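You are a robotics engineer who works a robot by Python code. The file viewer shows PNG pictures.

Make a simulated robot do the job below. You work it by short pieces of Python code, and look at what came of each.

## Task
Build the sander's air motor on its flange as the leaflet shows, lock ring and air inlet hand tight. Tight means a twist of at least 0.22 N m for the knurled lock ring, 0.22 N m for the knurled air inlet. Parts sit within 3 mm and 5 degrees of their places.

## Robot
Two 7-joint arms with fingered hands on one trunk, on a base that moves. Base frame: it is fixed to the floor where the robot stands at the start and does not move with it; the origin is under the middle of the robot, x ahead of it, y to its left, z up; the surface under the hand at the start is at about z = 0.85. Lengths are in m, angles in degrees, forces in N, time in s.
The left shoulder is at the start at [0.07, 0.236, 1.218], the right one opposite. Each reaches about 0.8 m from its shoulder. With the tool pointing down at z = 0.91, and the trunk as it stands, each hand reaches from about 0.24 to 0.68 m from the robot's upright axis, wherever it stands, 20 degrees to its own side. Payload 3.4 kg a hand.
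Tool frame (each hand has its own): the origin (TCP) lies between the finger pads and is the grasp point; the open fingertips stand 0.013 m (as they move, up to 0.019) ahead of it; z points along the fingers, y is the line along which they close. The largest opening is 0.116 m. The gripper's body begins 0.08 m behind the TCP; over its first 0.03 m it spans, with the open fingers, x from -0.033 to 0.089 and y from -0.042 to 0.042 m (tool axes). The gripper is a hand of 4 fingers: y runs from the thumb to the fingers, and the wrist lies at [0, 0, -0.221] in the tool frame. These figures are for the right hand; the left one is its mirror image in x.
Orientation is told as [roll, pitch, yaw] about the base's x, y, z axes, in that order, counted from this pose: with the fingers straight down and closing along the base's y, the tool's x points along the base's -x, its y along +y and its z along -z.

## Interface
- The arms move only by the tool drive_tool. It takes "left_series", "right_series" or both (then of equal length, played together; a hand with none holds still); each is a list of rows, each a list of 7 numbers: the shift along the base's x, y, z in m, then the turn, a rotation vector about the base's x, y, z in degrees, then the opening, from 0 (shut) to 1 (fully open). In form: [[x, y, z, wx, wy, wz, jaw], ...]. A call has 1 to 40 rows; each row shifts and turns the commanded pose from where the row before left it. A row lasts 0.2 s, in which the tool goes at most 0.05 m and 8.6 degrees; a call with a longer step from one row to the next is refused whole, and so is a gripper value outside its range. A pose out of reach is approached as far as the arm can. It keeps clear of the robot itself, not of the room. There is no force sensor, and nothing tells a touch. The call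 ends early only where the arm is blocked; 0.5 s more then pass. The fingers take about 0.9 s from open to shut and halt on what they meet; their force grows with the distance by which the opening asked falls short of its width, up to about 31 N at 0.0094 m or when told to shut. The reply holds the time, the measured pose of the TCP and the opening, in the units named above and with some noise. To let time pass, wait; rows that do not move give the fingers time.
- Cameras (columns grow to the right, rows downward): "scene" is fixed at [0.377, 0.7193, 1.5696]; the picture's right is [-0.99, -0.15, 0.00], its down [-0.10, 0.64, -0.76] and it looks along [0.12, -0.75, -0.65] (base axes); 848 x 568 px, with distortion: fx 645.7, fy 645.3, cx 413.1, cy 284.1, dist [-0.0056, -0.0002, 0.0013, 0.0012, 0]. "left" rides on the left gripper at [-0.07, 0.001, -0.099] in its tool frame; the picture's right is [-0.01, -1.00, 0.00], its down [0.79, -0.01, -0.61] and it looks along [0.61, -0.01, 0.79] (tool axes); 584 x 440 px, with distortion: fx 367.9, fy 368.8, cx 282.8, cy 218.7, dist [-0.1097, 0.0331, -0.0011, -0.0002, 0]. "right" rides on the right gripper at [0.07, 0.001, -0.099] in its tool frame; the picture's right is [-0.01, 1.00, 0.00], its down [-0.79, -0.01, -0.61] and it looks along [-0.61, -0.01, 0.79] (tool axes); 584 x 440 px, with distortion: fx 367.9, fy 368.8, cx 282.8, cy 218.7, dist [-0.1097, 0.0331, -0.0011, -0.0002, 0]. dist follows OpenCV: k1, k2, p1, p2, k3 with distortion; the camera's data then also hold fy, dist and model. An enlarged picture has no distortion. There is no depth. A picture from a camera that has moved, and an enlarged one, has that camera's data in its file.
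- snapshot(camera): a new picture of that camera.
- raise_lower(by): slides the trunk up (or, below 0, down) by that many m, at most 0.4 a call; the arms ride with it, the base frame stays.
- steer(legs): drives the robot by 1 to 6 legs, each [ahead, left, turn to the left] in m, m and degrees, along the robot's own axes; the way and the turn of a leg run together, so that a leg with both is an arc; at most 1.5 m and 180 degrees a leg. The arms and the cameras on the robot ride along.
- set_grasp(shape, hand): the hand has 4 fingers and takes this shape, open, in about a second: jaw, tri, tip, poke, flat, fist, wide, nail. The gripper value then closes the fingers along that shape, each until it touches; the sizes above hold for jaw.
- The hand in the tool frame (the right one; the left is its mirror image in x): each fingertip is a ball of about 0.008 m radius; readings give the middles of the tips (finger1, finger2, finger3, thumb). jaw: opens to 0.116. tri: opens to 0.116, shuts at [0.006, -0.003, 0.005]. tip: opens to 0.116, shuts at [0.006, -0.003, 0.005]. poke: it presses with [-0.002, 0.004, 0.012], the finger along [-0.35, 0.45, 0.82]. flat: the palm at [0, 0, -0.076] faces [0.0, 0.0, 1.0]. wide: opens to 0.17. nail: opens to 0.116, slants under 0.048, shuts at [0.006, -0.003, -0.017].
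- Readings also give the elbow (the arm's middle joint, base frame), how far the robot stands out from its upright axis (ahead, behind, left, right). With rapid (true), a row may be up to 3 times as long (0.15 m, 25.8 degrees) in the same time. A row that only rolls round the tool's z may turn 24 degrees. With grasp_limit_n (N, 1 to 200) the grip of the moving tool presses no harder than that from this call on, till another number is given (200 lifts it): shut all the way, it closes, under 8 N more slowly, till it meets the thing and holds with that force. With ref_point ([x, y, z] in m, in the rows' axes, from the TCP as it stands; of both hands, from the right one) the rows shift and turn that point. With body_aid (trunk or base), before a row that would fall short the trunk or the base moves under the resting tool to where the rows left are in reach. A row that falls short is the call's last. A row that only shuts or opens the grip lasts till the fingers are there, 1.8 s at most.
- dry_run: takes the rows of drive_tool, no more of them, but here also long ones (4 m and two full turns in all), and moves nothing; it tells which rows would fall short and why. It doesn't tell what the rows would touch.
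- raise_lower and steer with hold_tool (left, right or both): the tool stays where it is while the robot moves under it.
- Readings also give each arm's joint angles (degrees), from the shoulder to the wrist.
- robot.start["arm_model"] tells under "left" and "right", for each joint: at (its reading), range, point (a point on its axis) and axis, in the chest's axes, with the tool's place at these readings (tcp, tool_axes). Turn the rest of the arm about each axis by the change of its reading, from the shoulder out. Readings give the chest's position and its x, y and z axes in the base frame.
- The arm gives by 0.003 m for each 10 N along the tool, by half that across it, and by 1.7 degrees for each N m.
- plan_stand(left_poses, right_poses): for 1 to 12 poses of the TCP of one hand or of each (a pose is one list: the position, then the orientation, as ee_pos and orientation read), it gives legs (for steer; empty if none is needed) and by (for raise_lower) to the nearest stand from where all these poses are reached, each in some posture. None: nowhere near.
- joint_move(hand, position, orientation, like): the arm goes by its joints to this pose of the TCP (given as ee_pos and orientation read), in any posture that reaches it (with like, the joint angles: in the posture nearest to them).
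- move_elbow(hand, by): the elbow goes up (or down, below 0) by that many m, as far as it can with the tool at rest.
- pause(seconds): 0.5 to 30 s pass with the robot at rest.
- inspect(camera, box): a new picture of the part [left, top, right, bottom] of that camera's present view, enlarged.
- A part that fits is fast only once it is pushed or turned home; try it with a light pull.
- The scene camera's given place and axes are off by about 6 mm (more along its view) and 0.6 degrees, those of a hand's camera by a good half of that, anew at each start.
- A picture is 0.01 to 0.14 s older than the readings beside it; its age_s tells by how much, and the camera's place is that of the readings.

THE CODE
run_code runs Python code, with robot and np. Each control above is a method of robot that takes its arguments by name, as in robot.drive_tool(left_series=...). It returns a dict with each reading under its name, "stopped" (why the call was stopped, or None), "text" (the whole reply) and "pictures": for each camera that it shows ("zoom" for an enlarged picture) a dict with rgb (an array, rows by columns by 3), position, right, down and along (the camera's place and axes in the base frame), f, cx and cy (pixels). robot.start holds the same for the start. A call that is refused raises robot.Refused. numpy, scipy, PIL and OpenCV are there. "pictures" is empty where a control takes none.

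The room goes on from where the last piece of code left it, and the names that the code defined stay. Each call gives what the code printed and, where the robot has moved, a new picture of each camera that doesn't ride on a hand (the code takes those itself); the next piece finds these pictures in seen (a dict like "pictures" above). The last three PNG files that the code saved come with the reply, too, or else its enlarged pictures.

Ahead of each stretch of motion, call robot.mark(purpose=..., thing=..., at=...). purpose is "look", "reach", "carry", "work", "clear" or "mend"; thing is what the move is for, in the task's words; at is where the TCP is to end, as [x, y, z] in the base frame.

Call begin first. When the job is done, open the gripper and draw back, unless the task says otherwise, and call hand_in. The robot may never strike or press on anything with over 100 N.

Request:
begin()

```text
The code runs in /workdir/runs/start0.
time: 0.0
left_ee_pos: [0.3814, 0.284, 1.1729]
left_orientation: [-0.1, 0.0, 0.1]
left_finger_gap: 0.1157
left_shape: jaw
left_fingertips: [[-0.0193, 0.0663, 0.005], [0.0195, 0.0655, 0.0045], [0.0192, -0.0659, 0.0055], [-0.0194, -0.0669, 0.0049]]
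left_joint angles: [-9.3, 125.8, 29.4, 115.4, -51.1, 88.8, -52.6]
left_elbow: [0.1227, 0.4478, 1.3829]
right_ee_pos: [0.546, -0.1664, 1.1838]
right_orientation: [0.1, -0.1, -0.1]
right_finger_gap: 0.1158
right_shape: jaw
right_fingertips: [[0.0192, 0.0652, 0.0051], [-0.0183, 0.0665, 0.0049], [-0.019, -0.0669, 0.0053], [0.019, -0.0662, 0.0042]]
right_joint angles: [101.1, 26.1, -71.4, 67.4, -89.6, 115.3, 133.0]
right_elbow: [0.3204, -0.3316, 1.2766]
trunk travel left (down, up): [-0.725, 0.215]
robot x, y, heading: [0.0003, -0.0028, -0.0]
stands out: [0.595, 0.263, 0.528, 0.406]
chest position: [0.0031, 0.0015, 1.218]
chest axes: [[1.0, 0.0, -0.0027], [0.0, 1.0, -0.0005], [0.0027, 0.0005, 1.0]]
at 0 s; pictures: scene
```

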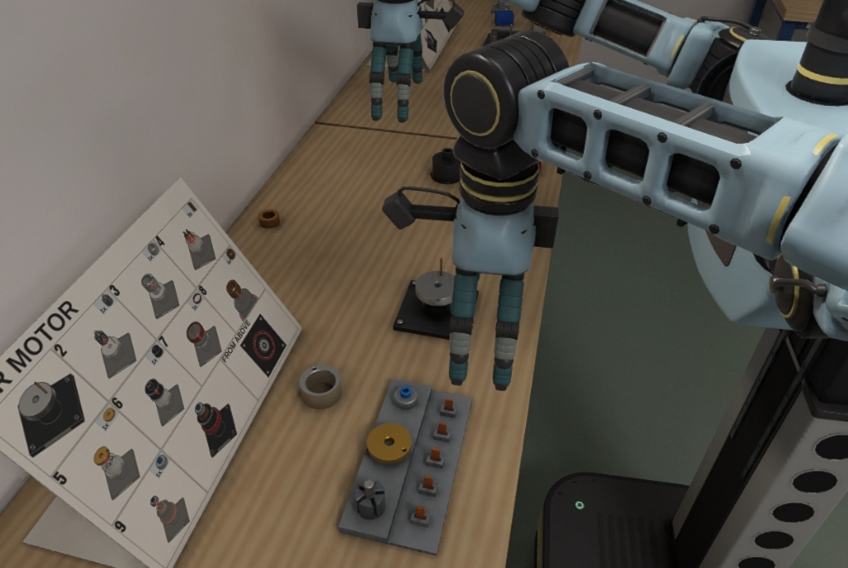

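```python
from PIL import Image
import json
def save(p,name):
    Image.fromarray(p['rgb']).save(name)
print(robot.start.keys())
for c in ['left','right']:
    r=robot.snapshot(camera=c)
    p=r['pictures'][c]; save(p,c+'0.png')
    print({k:v for k,v in p.items() if k!='rgb'})
r=robot.inspect(camera='scene',box=[0,170,310,568]); save(r['pictures']['zoom'],'z0.png')
print(r['text'])
print(robot.start['arm_model'])
```

```text
dict_keys(['stopped', 'text', 'time', 'left_ee_pos', 'left_orientation', 'left_finger_gap', 'left_shape', 'left_fingertips', 'left_joint angles', 'left_elbow', 'right_ee_pos', 'right_orientation', 'right_finger_gap', 'right_shape', 'right_fingertips', 'right_joint angles', 'right_elbow', 'trunk travel left (down, up)', 'robot x, y, heading', 'stands out', 'chest position', 'chest axes', 'pictures', 'arm_model'])
{'position': array([0.4515, 0.2857, 1.2714]), 'right': array([ 0.0106, -0.9999, -0.0014]), 'down': array([-0.794 , -0.0094,  0.6078]), 'along': array([-0.6078, -0.0053, -0.7941]), 'f': 367.9, 'cx': 282.8, 'cy': 218.7, 'fy': 368.8, 'dist': array([-0.1097,  0.0331, -0.0011, -0.0002,  0.    ]), 'model': 'radial', 'age_s': 0.106}
{'position': array([ 0.4743, -0.1652,  1.2839]), 'right': array([ 9.800e-03,  9.999e-01, -3.000e-04]), 'down': array([ 0.7944, -0.0076,  0.6074]), 'along': array([ 0.6073, -0.0062, -0.7944]), 'f': 367.9, 'cx': 282.8, 'cy': 218.7, 'fy': 368.8, 'dist': array([-0.1097,  0.0331, -0.0011, -0.0002,  0.    ]), 'model': 'radial', 'age_s': 0.101}
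1.43 times; it has an f, cx and cy of its own
{'left': {'at': [-9.33, 125.79, 29.36, 115.38, -51.1, 88.75, -52.57], 'range': [[-66.0, 170.0], [-23.0, 147.0], [-147.0, 147.0], [2.0, 144.0], [-164.0, 164.0], [-115.0, 115.0], [-172.0, 172.0]], 'point': [[0.0668, 0.1685, 0.0004], [0.0668, 0.2354, 0.0004], [0.0744, 0.302, 0.0478], [0.1187, 0.449, 0.1657], [0.2097, 0.4076, 0.1819], [0.3737, 0.2824, 0.1781], [0.374, 0.2824, 0.1231]], 'axis': [[0.0, -1.0, -0.0005], [0.9872, 0.0001, -0.1594], [-0.0932, -0.8109, -0.5777], [0.3713, 0.5101, -0.7759], [-0.7947, 0.6067, 0.0185], [0.6068, 0.7948, 0.0036], [-0.0048, -0.0009, 1.0]], 'slides': [False, False, False, False, False, False, False], 'tcp': [0.3748, 0.2825, -0.0433], 'tool_axes': [[-1.0, -0.0013, -0.0048], [-0.0013, 1.0, 0.0009], [0.0048, 0.0009, -1.0]]}, 'right': {'at': [101.07, 26.14, -71.44, 67.38, -89.62, 115.26, 132.99], 'range': [[-66.0, 170.0], [-23.0, 147.0], [-147.0, 147.0], [2.0, 144.0], [-164.0, 164.0], [-115.0, 115.0], [-172.0, 172.0]], 'point': [[0.0668, -0.1698, 0.0002], [0.0668, -0.2367, 0.0001], [0.139, -0.2729, 0.0145], [0.3176, -0.3329, 0.0591], [0.4011, -0.2941, 0.1012], [0.5373, -0.167, 0.1901], [0.5376, -0.167, 0.1351]], 'axis': [[0.0, -1.0, -0.0005], [0.1945, 0.0005, -0.9809], [0.8806, -0.4407, 0.1744], [-0.322, -0.2863, 0.9024], [0.6597, 0.6158, 0.4308], [-0.6811, 0.7321, -0.0035], [0.0056, 0.0004, -1.0]], 'slides': [False, False, False, False, False, False, False], 'tcp': [0.5385, -0.1669, -0.0313], 'tool_axes': [[-1.0, 0.001, -0.0056], [0.001, 1.0, 0.0004], [0.0056, 0.0004, -1.0]]}}
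at 0 s; pictures: left0.png, right0.png, z0.png
```

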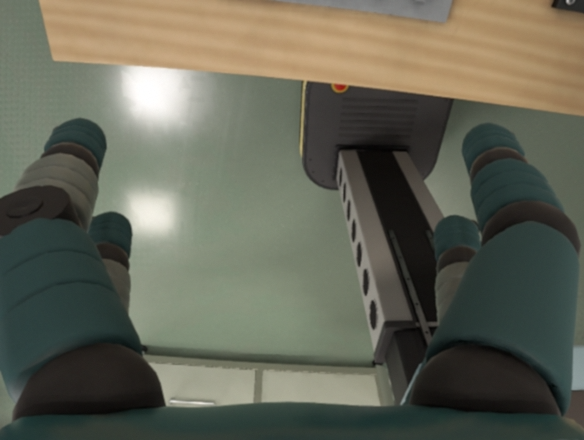

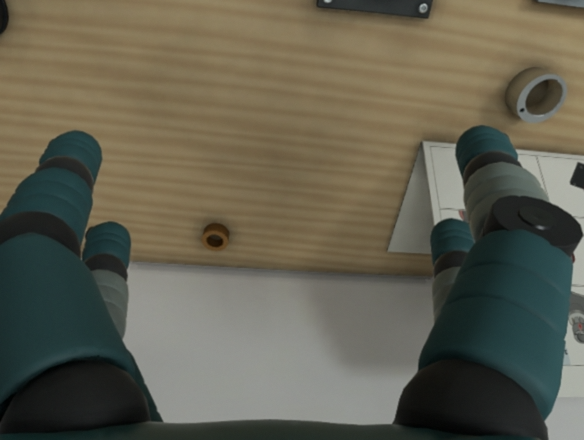

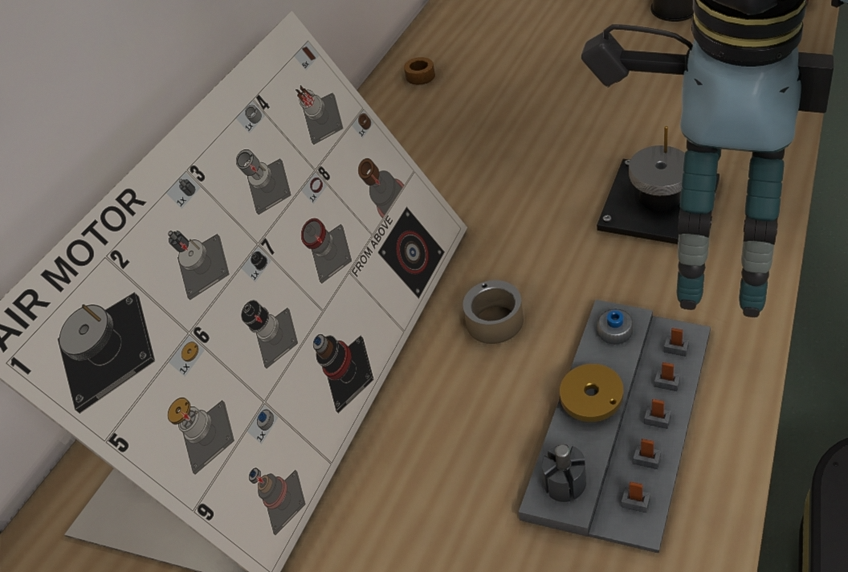

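```python
import cv2
S=robot.start['pictures']['scene']
print({k:v for k,v in S.items() if k!='rgb'})
def zoom(cam,box,name=None):
    r=robot.inspect(camera=cam,box=list(box)); p=r['pictures']['zoom']
    if name: save(p,name)
    return p
def ray(p,u,v):
    fy=p.get('fy',p['f'])
    if p.get('dist') is not None:
        K=np.array([[p['f'],0,p['cx']],[0,fy,p['cy']],[0,0,1.]])
        x,y=cv2.undistortPoints(np.array([[[u,v]]],float),K,np.array(p['dist'],float))[0,0]
    else:
        x,y=(u-p['cx'])/p['f'],(v-p['cy'])/fy
    d=np.array(p['along'])+x*np.array(p['right'])+y*np.array(p['down'])
    return np.array(p['position'],float),d/np.linalg.norm(d)
def onz(p,u,v,z):
    o,d=ray(p,u,v); return o+d*(z-o[2])/d[2]
def proj(p,X):
    X=np.atleast_2d(np.array(X,float))-np.array(p['position'])
    R=np.array([p['right'],p['down'],p['along']]); c=X@R.T
    fy=p.get('fy',p['f'])
    K=np.array([[p['f'],0,p['cx']],[0,fy,p['cy']],[0,0,1.]])
    d=np.array(p['dist'],float) if p.get('dist') is not None else np.zeros(5)
    return cv2.projectPoints(c,np.zeros(3),np.zeros(3),K,d)[0][:,0]
z1=zoom('scene',[0,330,150,470],'z1.png')
z2=zoom('scene',[80,240,230,380],'z2.png')
z3=zoom('scene',[170,180,310,320],'z3.png')
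print({k:v for k,v in z1.items() if k!='rgb'},z1['rgb'].shape)
```

```text
{'position': array([0.377 , 0.7193, 1.5696]), 'right': array([-0.9879, -0.155 ,  0.    ]), 'down': array([-0.1006,  0.6411, -0.7608]), 'along': array([ 0.1179, -0.7516, -0.6489]), 'f': 645.7, 'cx': 413.1, 'cy': 284.1, 'fy': 645.3, 'dist': array([-0.0056, -0.0002,  0.0013,  0.0012,  0.    ]), 'model': 'radial', 'age_s': 0.123}
{'position': array([0.377 , 0.7193, 1.5696]), 'right': array([-0.9879, -0.155 ,  0.    ]), 'down': array([-0.1006,  0.6411, -0.7608]), 'along': array([ 0.1179, -0.7516, -0.6489]), 'f': 2627.0, 'cx': 1779.9, 'cy': -186.2, 'age_s': 0.123} (572, 848, 3)
at 0 s; pictures: z1.png, z2.png, z3.png
```

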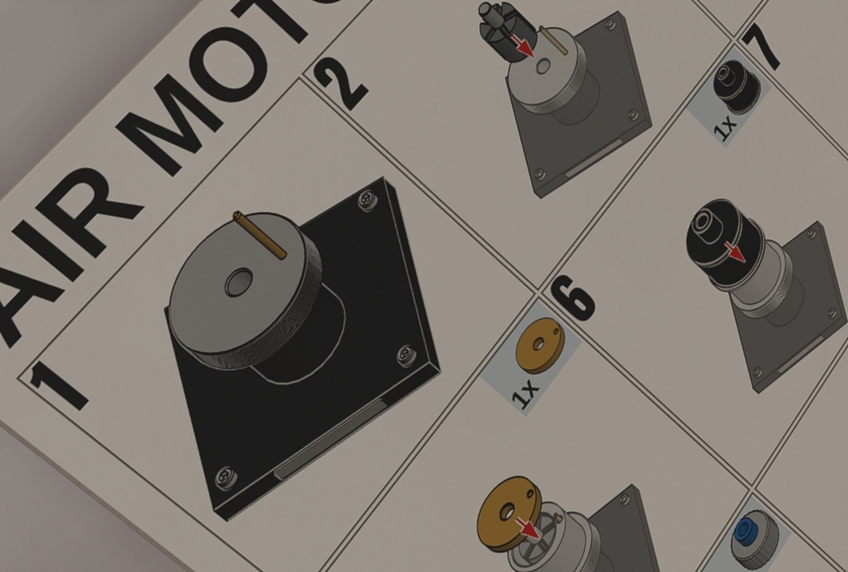

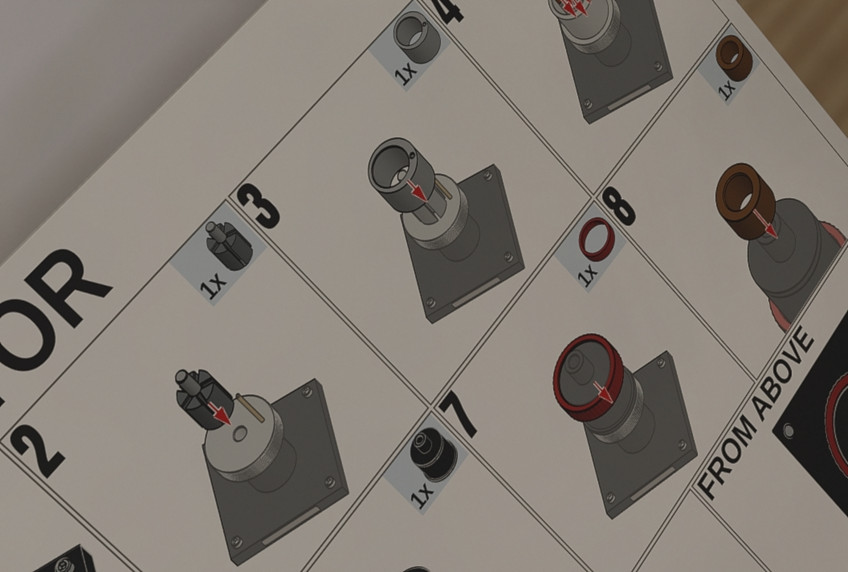

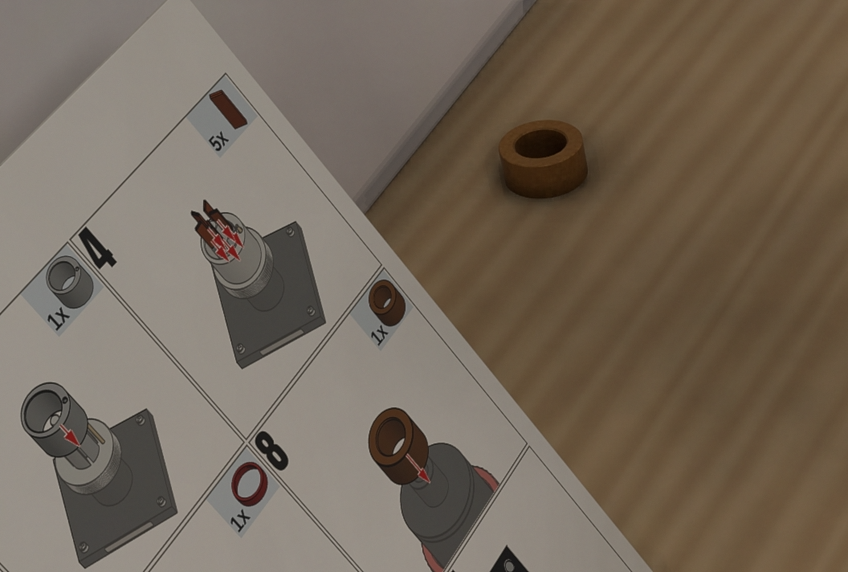

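```python
def mosaic(cam,box,scale=5,tw=140,th=94):
    l,t,r,b=box
    P=None
    out=np.zeros((int((b-t)*scale),int((r-l)*scale),3),np.uint8)
    base=robot.snapshot(camera=cam)['pictures'][cam]
    W,H=base['rgb'].shape[1],base['rgb'].shape[0]
    F=base['f']*scale; CX=(base['cx']-l)*scale; CY=(base['cy']-t)*scale
    for y in np.arange(t,b,th-8):
        for x in np.arange(l,r,tw-8):
            x0=min(x,W-tw); y0=min(y,H-th)
            p=zoom(cam,[float(x0),float(y0),float(x0+tw),float(y0+th)])
            s=F/p['f']
            M=np.array([[s,0,CX-s*p['cx']],[0,s,CY-s*p['cy']]])
            w=cv2.warpAffine(p['rgb'],M,(out.shape[1],out.shape[0]))
            m=cv2.warpAffine(np.ones(p['rgb'].shape[:2],np.float32),M,(out.shape[1],out.shape[0]))>0.999
            out[m]=w[m]
    return dict(rgb=out,position=base['position'],right=base['right'],down=base['down'],along=base['along'],f=F,cx=CX,cy=CY)
L=mosaic('scene',[0,170,310,568])
save(L,'L.png')
print(L['rgb'].shape)
```

```text
(1990, 1550, 3)
at 0 s; pictures: L.png
```

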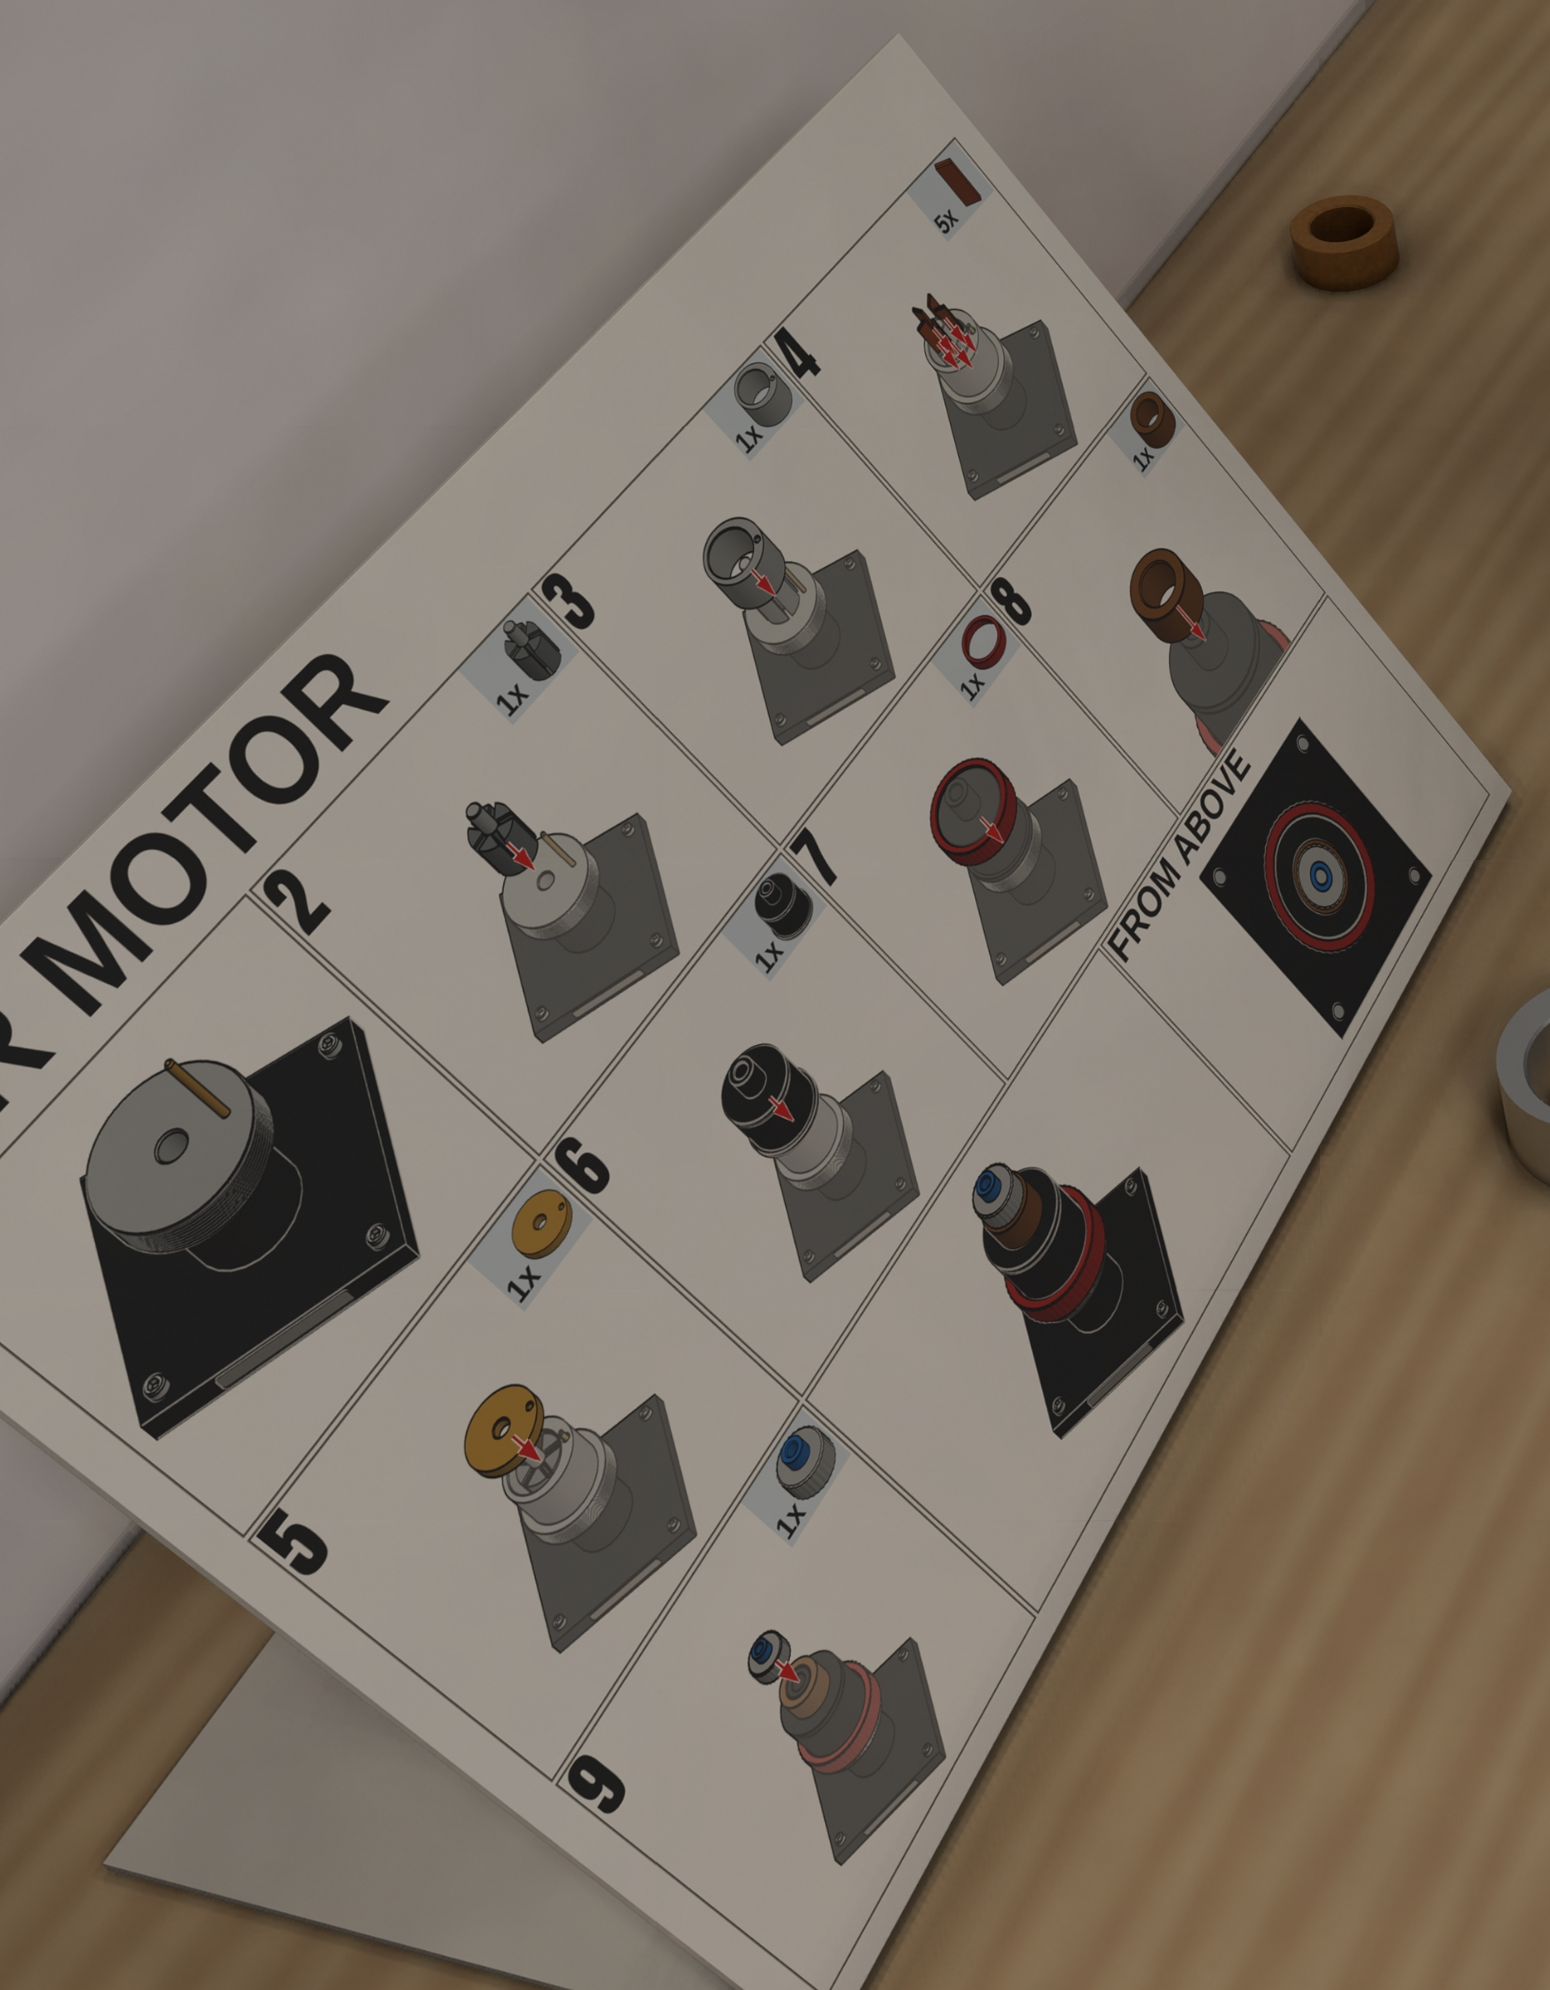

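```python
cw,ch=520,440
src=np.float32([[248,892],[955,138],[1490,795],[1037,1615]]); dst=np.float32([[cw,0],[4*cw,0],[4*cw,3*ch],[cw,3*ch]])+20
Hm=cv2.getPerspectiveTransform(src,dst)
R_=cv2.warpPerspective(L['rgb'],Hm,(4*cw+40,3*ch+40),flags=cv2.INTER_CUBIC)
Image.fromarray(np.clip(R_*1.5,0,255).astype(np.uint8)).save('Lr.png')
T=mosaic('scene',[290,240,500,568],scale=6,tw=120,th=80)
Image.fromarray(np.clip(T['rgb']*1.4,0,255).astype(np.uint8)).save('T.png')
z=zoom('scene',[410,120,570,225],'z1.png')
```

```text
at 0 s; pictures: T.png, z1.png
```

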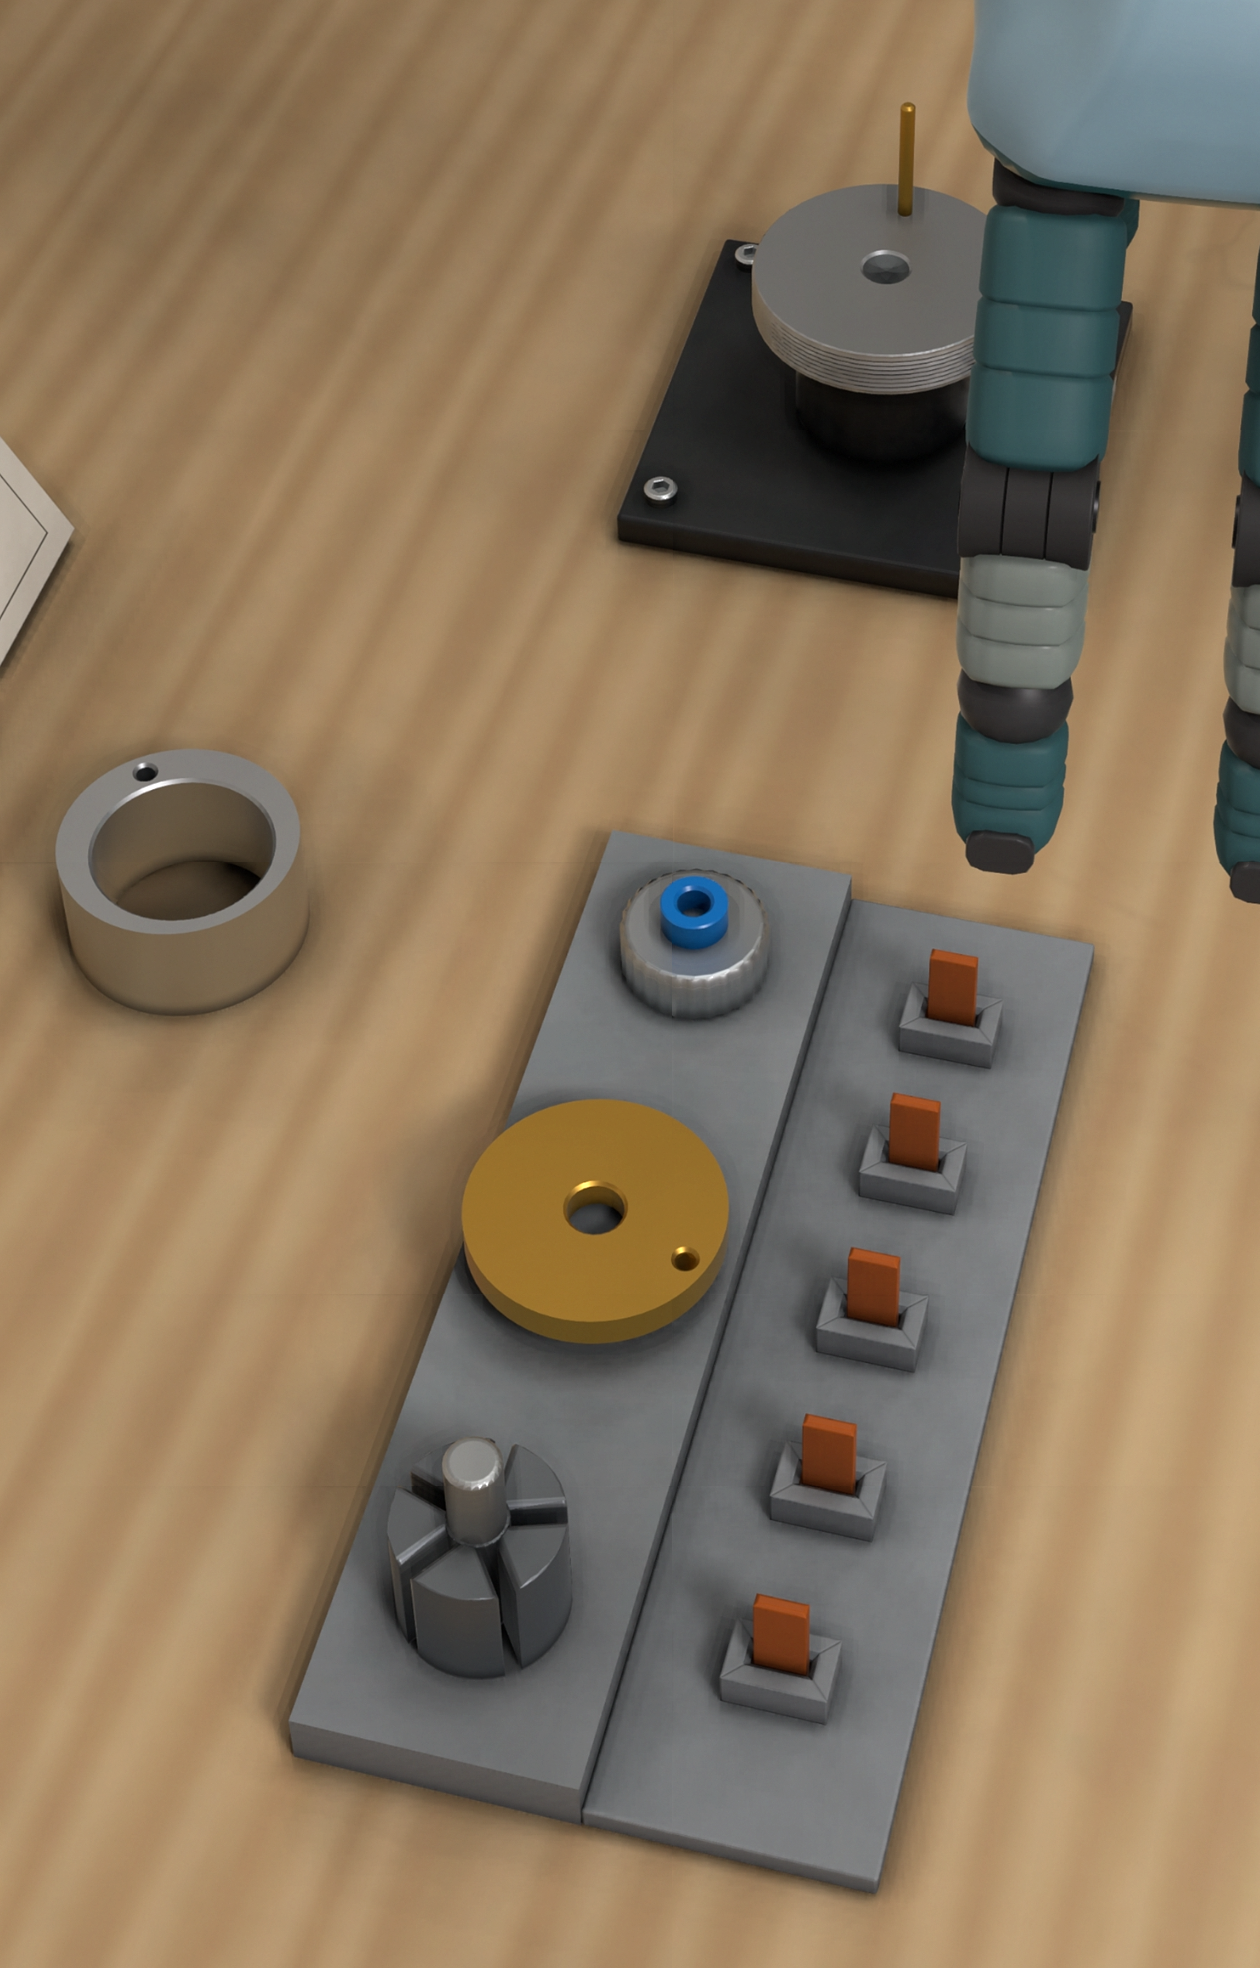

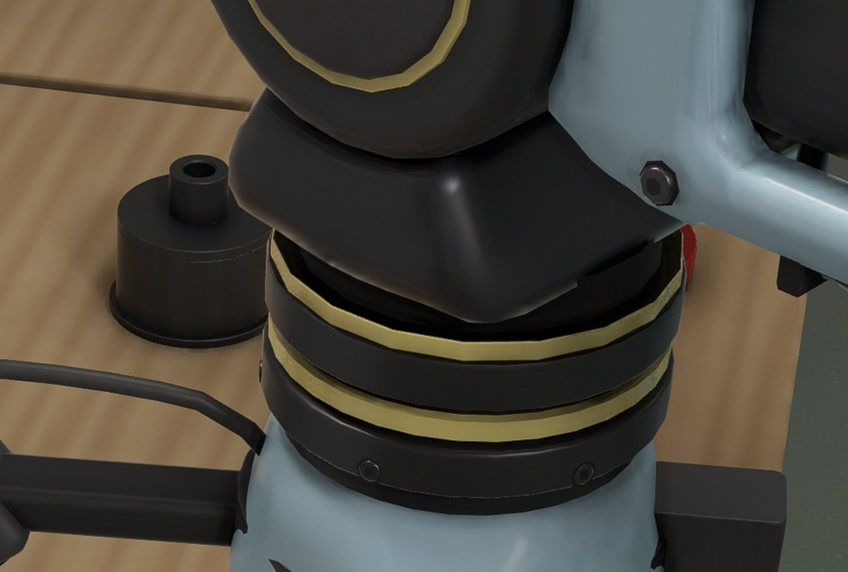

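View /workdir/runs/start0/Lr.png

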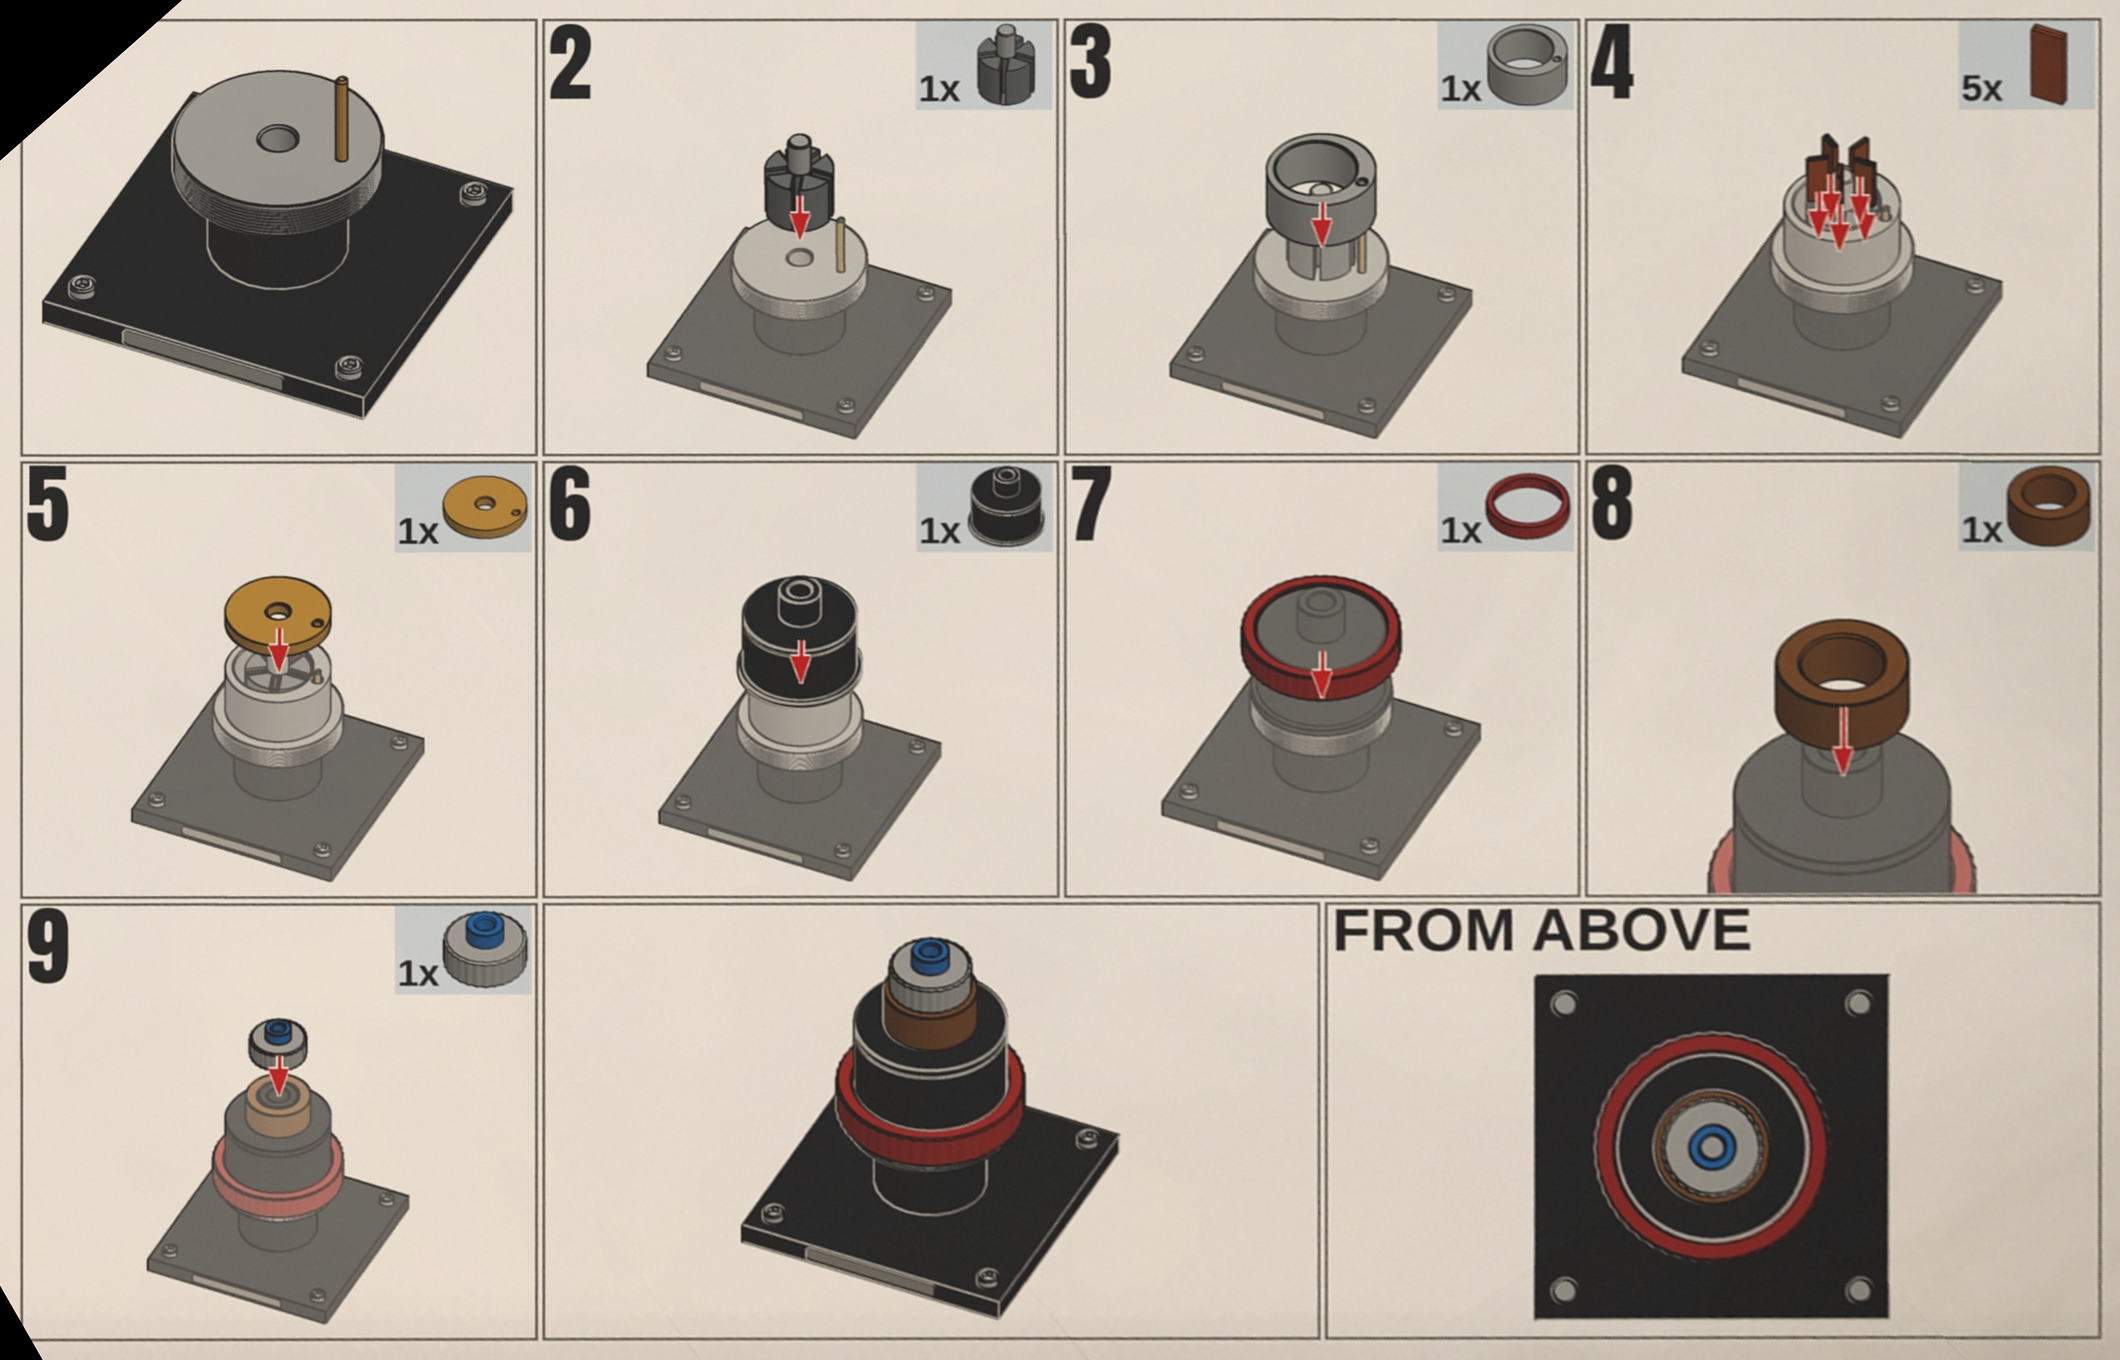

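```python
np.set_printoptions(precision=4,suppress=True,linewidth=160)
z0=0.85
def P(u,v,z): return onz(T,u,v,z)
print('tray corners bottom',P(293,1756,z0),P(582,1822,z0),P(876,1892,z0),P(1093,950,z0))
print('flange base',P(619,541,z0))
print('cyl bottom front',P(185,1014,z0))
def height(p,bot,top,zb):
    B=onz(p,*bot,zb); o,d=ray(p,*top)
    t=np.dot(B[:2]-o[:2],d[:2])/np.dot(d[:2],d[:2]); return (o+t*d)[2]-zb
print('tray h',height(T,(293,1756),(290,1720),z0),height(T,(876,1892),(877,1880),z0))
print('base h',height(T,(619,541),(618,516),z0))
print('cyl h',height(T,(185,1014),(173,933),z0))
for name,(a,b,z) in dict(cyl=((56,850),(300,832),0.875),cylin=((89,855),(276,845),0.875),plate=((462,1210),(729,1210),0.867),platehole=((564,1207),(627,1207),0.867),rotor=((387,1525),(568,1520),0.885),shaft=((444,1463),(503,1463),0.90),inlet=((620,935),(769,925),0.872),blue=((660,902),(727,902),0.88),vane=((849,1252),(899,1257),0.878),flange=((752,270),(1018,270),0.90),fhole=((861,266),(910,266),0.90)).items():
    A,B=P(*a,z),P(*b,z); print(name,(A+B)/2,np.linalg.norm(A-B))
rs=[robot.snapshot(camera='left') for i in range(12)]
print(rs[0].keys())
print(np.array([r['pictures']['left']['position'] for r in rs]))
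```

```text
tray corners bottom [0.5243 0.3472 0.85  ] [0.4655 0.3518 0.85  ] [0.4072 0.3569 0.85  ] [0.3859 0.1201 0.85  ]
flange base [0.5215 0.0019 0.85  ]
cyl bottom front [0.5936 0.172  0.85  ]
tray h 0.013562313718590624 0.0047062659948431396
base h 0.009191047969190347
cyl h 0.029136189606043916
cyl [0.601  0.1416 0.875 ] 0.057062120681142366
cylin [0.5993 0.1442 0.875 ] 0.04366375873614125
plate [0.4863 0.2231 0.867 ] 0.05801987292817971
platehole [0.4865 0.2223 0.867 ] 0.013699753302757266
rotor [0.493 0.312 0.885] 0.03565967775595316
shaft [0.4939 0.3083 0.9   ] 0.011532156127227262
inlet [0.4771 0.1468 0.872 ] 0.0345169940326703
blue [0.4775 0.1453 0.88  ] 0.015406483739245221
vane [0.4243 0.2328 0.878 ] 0.010625206482505664
flange [ 0.4599 -0.0601  0.9   ] 0.07073297403843545
fhole [ 0.4599 -0.0618  0.9   ] 0.013045524432171392
dict_keys(['stopped', 'text', 'taken', 'pictures'])
[[0.4515 0.2857 1.2714]
 [0.4515 0.2857 1.2714]
 [0.4515 0.2857 1.2714]
 [0.4515 0.2857 1.2714]
 [0.4515 0.2857 1.2714]
 [0.4515 0.2857 1.2714]
 [0.4515 0.2857 1.2714]
 [0.4515 0.2857 1.2714]
 [0.4515 0.2857 1.2714]
 [0.4515 0.2857 1.2714]
 [0.4515 0.2857 1.2714]
 [0.4515 0.2857 1.2714]]
at 0 s; pictures: none, as the robot has not moved
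```

```python
import time
print(rs[0]['taken'], rs[0]['text'])
R0=robot.snapshot(camera='right')['pictures']['right']; L0=robot.snapshot(camera='left')['pictures']['left']
a=zoom('right',[486,55,584,129],'z1.png'); b=zoom('right',[305,0,445,60],'z2.png'); c=zoom('left',[340,0,584,60],'z3.png')
for p in (a,b,c): print({k:v for k,v in p.items() if k!='rgb'},p['rgb'].shape)
import os; print(os.cpu_count())
```

```text
 taken
{'position': array([ 0.4743, -0.1652,  1.2839]), 'right': array([ 0.0098,  0.9999, -0.0003]), 'down': array([ 0.7944, -0.0076,  0.6074]), 'along': array([ 0.6073, -0.0062, -0.7944]), 'f': 1866.4, 'cx': -1071.6, 'cy': 904.1, 'age_s': 0.101} (443, 584, 3)
{'position': array([ 0.4743, -0.1652,  1.2839]), 'right': array([ 0.0098,  0.9999, -0.0003]), 'down': array([ 0.7944, -0.0076,  0.6074]), 'along': array([ 0.6073, -0.0062, -0.7944]), 'f': 1444.3, 'cx': -89.1, 'cy': 990.0, 'age_s': 0.101} (443, 584, 3)
{'position': array([0.4515, 0.2857, 1.2714]), 'right': array([ 0.0106, -0.9999, -0.0014]), 'down': array([-0.794 , -0.0094,  0.6078]), 'along': array([-0.6078, -0.0053, -0.7941]), 'f': 795.2, 'cx': -126.6, 'cy': 545.4, 'age_s': 0.106} (443, 584, 3)
2
at 0 s; pictures: z1.png, z2.png, z3.png
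```

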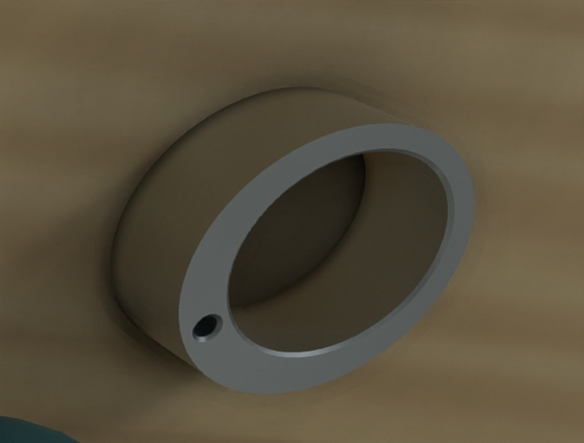

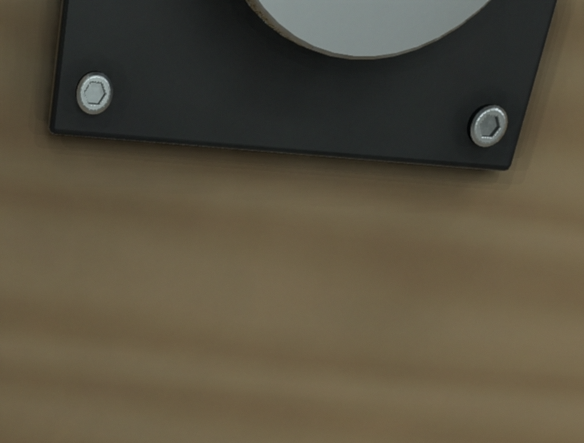

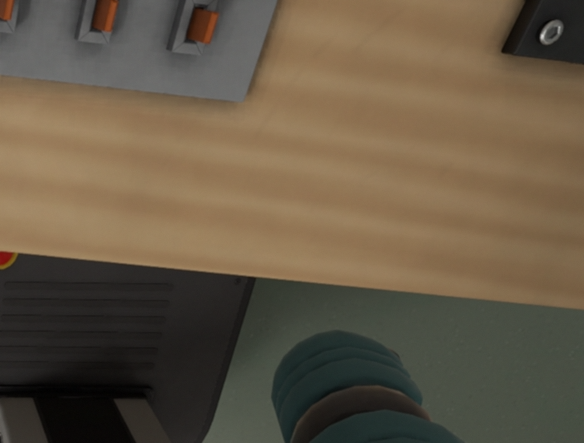

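```python
lib=r'''
import numpy as np, cv2, time, pickle
from PIL import Image
from scipy.spatial.transform import Rotation as Rot
from scipy.optimize import least_squares
from scipy.ndimage import map_coordinates, gaussian_filter
np.set_printoptions(precision=4,suppress=True,linewidth=170)
def rv(v): return cv2.Rodrigues(np.array(v,float))[0]
def ortho(R):
    U,_,Vt=np.linalg.svd(R); return U@Vt
def camR(p): return ortho(np.array([p['right'],p['down'],p['along']],float).T)   # columns = camera axes in base
def tri(rays):
    A=np.zeros((3,3));b=np.zeros(3)
    for o,d in rays:
        M=np.eye(3)-np.outer(d,d);A+=M;b+=M@o
    X=np.linalg.solve(A,b)
    return X,[float(np.linalg.norm(np.cross(X-o,d))) for o,d in rays]
def show(p,name,gain=1.3,curves=(),pts=(),crop=None,scale=1):
    im=np.clip(p['rgb']*float(gain),0,255).astype(np.uint8)
    x0=y0=0
    if crop is not None:
        x0,y0,x1,y1=[int(v) for v in crop]; x0=max(x0,0);y0=max(y0,0); im=im[y0:y1,x0:x1]
    im=np.ascontiguousarray(im)
    if scale!=1: im=cv2.resize(im,None,fx=scale,fy=scale,interpolation=cv2.INTER_CUBIC if scale>1 else cv2.INTER_AREA)
    tr=lambda q:(np.array(q,float)-[x0,y0]+0.5)*scale-0.5
    for c in curves:
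        cv2.polylines(im,[np.round(tr(c)*16).astype(np.int32)],False,(0,255,0),1,cv2.LINE_AA,4)
    for c in pts:
        for q in np.atleast_2d(c):
            if len(q)==2: cv2.circle(im,tuple(int(v) for v in np.round(tr(q)*16)),20,(255,0,0),-1,cv2.LINE_AA,4)
    if name: Image.fromarray(im).save(name)
    return im
def side(ims,name):
    h=max(i.shape[0] for i in ims)
    Image.fromarray(np.hstack([np.pad(i,((0,h-i.shape[0]),(0,4),(0,0))) for i in ims])).save(name)
def circ(c,r,a0=0,a1=360,n=73,R=None):
    a=np.radians(np.linspace(a0,a1,n)); q=np.c_[r*np.cos(a),r*np.sin(a),0*a]
    if R is not None: q=q@R.T
    return np.array(c,float)+q
R00=np.diag([-1.,1,-1])
def toolR(rpy): return Rot.from_euler('xyz',rpy,degrees=True).as_matrix()@R00
def toRPY(R): return Rot.from_matrix(R@R00.T).as_euler('xyz',degrees=True)
'''
open('lib.py','w').write(lib); exec(lib)
for n,obs in dict(pinhole=[(T,145,772),(a,207,327)],screw1=[(T,660,487),(b,489,126)],screw2=[(T,748,254),(b,94,93)],tray=[(T,1093,945),(c,244,100)],vane=[(T,954,953),(c,205,22)]).items():
    print(n,tri([ray(*o) for o in obs]))
print(tri([ray(S,269,214),ray(R0,215,238)]))
print('housing',onz(S,446,172,0.85),'ring edge',onz(S,542,168,0.855))
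print(onz(c,551,31,0.862))
```

```text
pinhole (array([0.6218, 0.1183, 0.8731]), [0.0061451087624003415, 0.006145108762400129])
screw1 (array([ 0.5193, -0.0174,  0.8531]), [0.005525888047196708, 0.005525888047196795])
screw2 (array([ 0.5114, -0.1192,  0.8503]), [0.005544593720670381, 0.005544593720670543])
tray (array([0.3882, 0.1041, 0.8312]), [0.002093608485779409, 0.002093608485779439])
vane (array([0.4208, 0.1452, 0.8714]), [0.003816193635528818, 0.003816193635528674])
(array([ 0.8208, -0.2683,  0.8646]), [0.007307314293687937, 0.007307314293687881])
housing [ 0.4955 -0.4938  0.85  ] ring edge [ 0.2916 -0.5343  0.855 ]
[ 0.4222 -0.0075  0.862 ]
at 0 s; pictures: none, as the robot has not moved
```

```python
print('leaflet br',onz(L,1511,792,0.85),'bottom edge',onz(L,862,1988,0.85),'foot',onz(L,104,1866,0.85))
A=onz(L,1511,792,0.85);B=onz(L,862,1988,0.85); e=(B-A)/np.linalg.norm(B-A)
o,d=ray(L,898,33); t=np.dot(A-o,e)/np.dot(d,e); print('top corner',o+t*d)
print('pin',P(905,214,0.897),P(885,266,0.897),height(T,(905,214),(908,103),0.897))
print('cylhole',P(145,772,0.879),P(178,841,0.879))
print('platehole',P(685,1258,0.871),P(595,1208,0.871))
f1=zoom('scene',[430,320,530,400]); f2=zoom('scene',[350,60,450,135])
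side([show(f1,None),show(f2,None)],'z1.png')
Lm=mosaic('left',[0,90,584,300],scale=2.5,tw=230,th=173); show(Lm,'z2.png')
```

```text
leaflet br [0.6651 0.0203 0.85  ] bottom edge [0.7006 0.4174 0.85  ] foot [0.8881 0.4175 0.85  ]
top corner [0.8137 0.007  1.106 ]
pin [ 0.4578 -0.0877  0.897 ] [ 0.4604 -0.0652  0.897 ] 0.038264855151065036
cylhole [0.6133 0.1253 0.879 ] [0.5998 0.145  0.879 ]
platehole [0.4646 0.235  0.871 ] [0.4859 0.2254 0.871 ]
at 0 s; pictures: z1.png, z2.png
```

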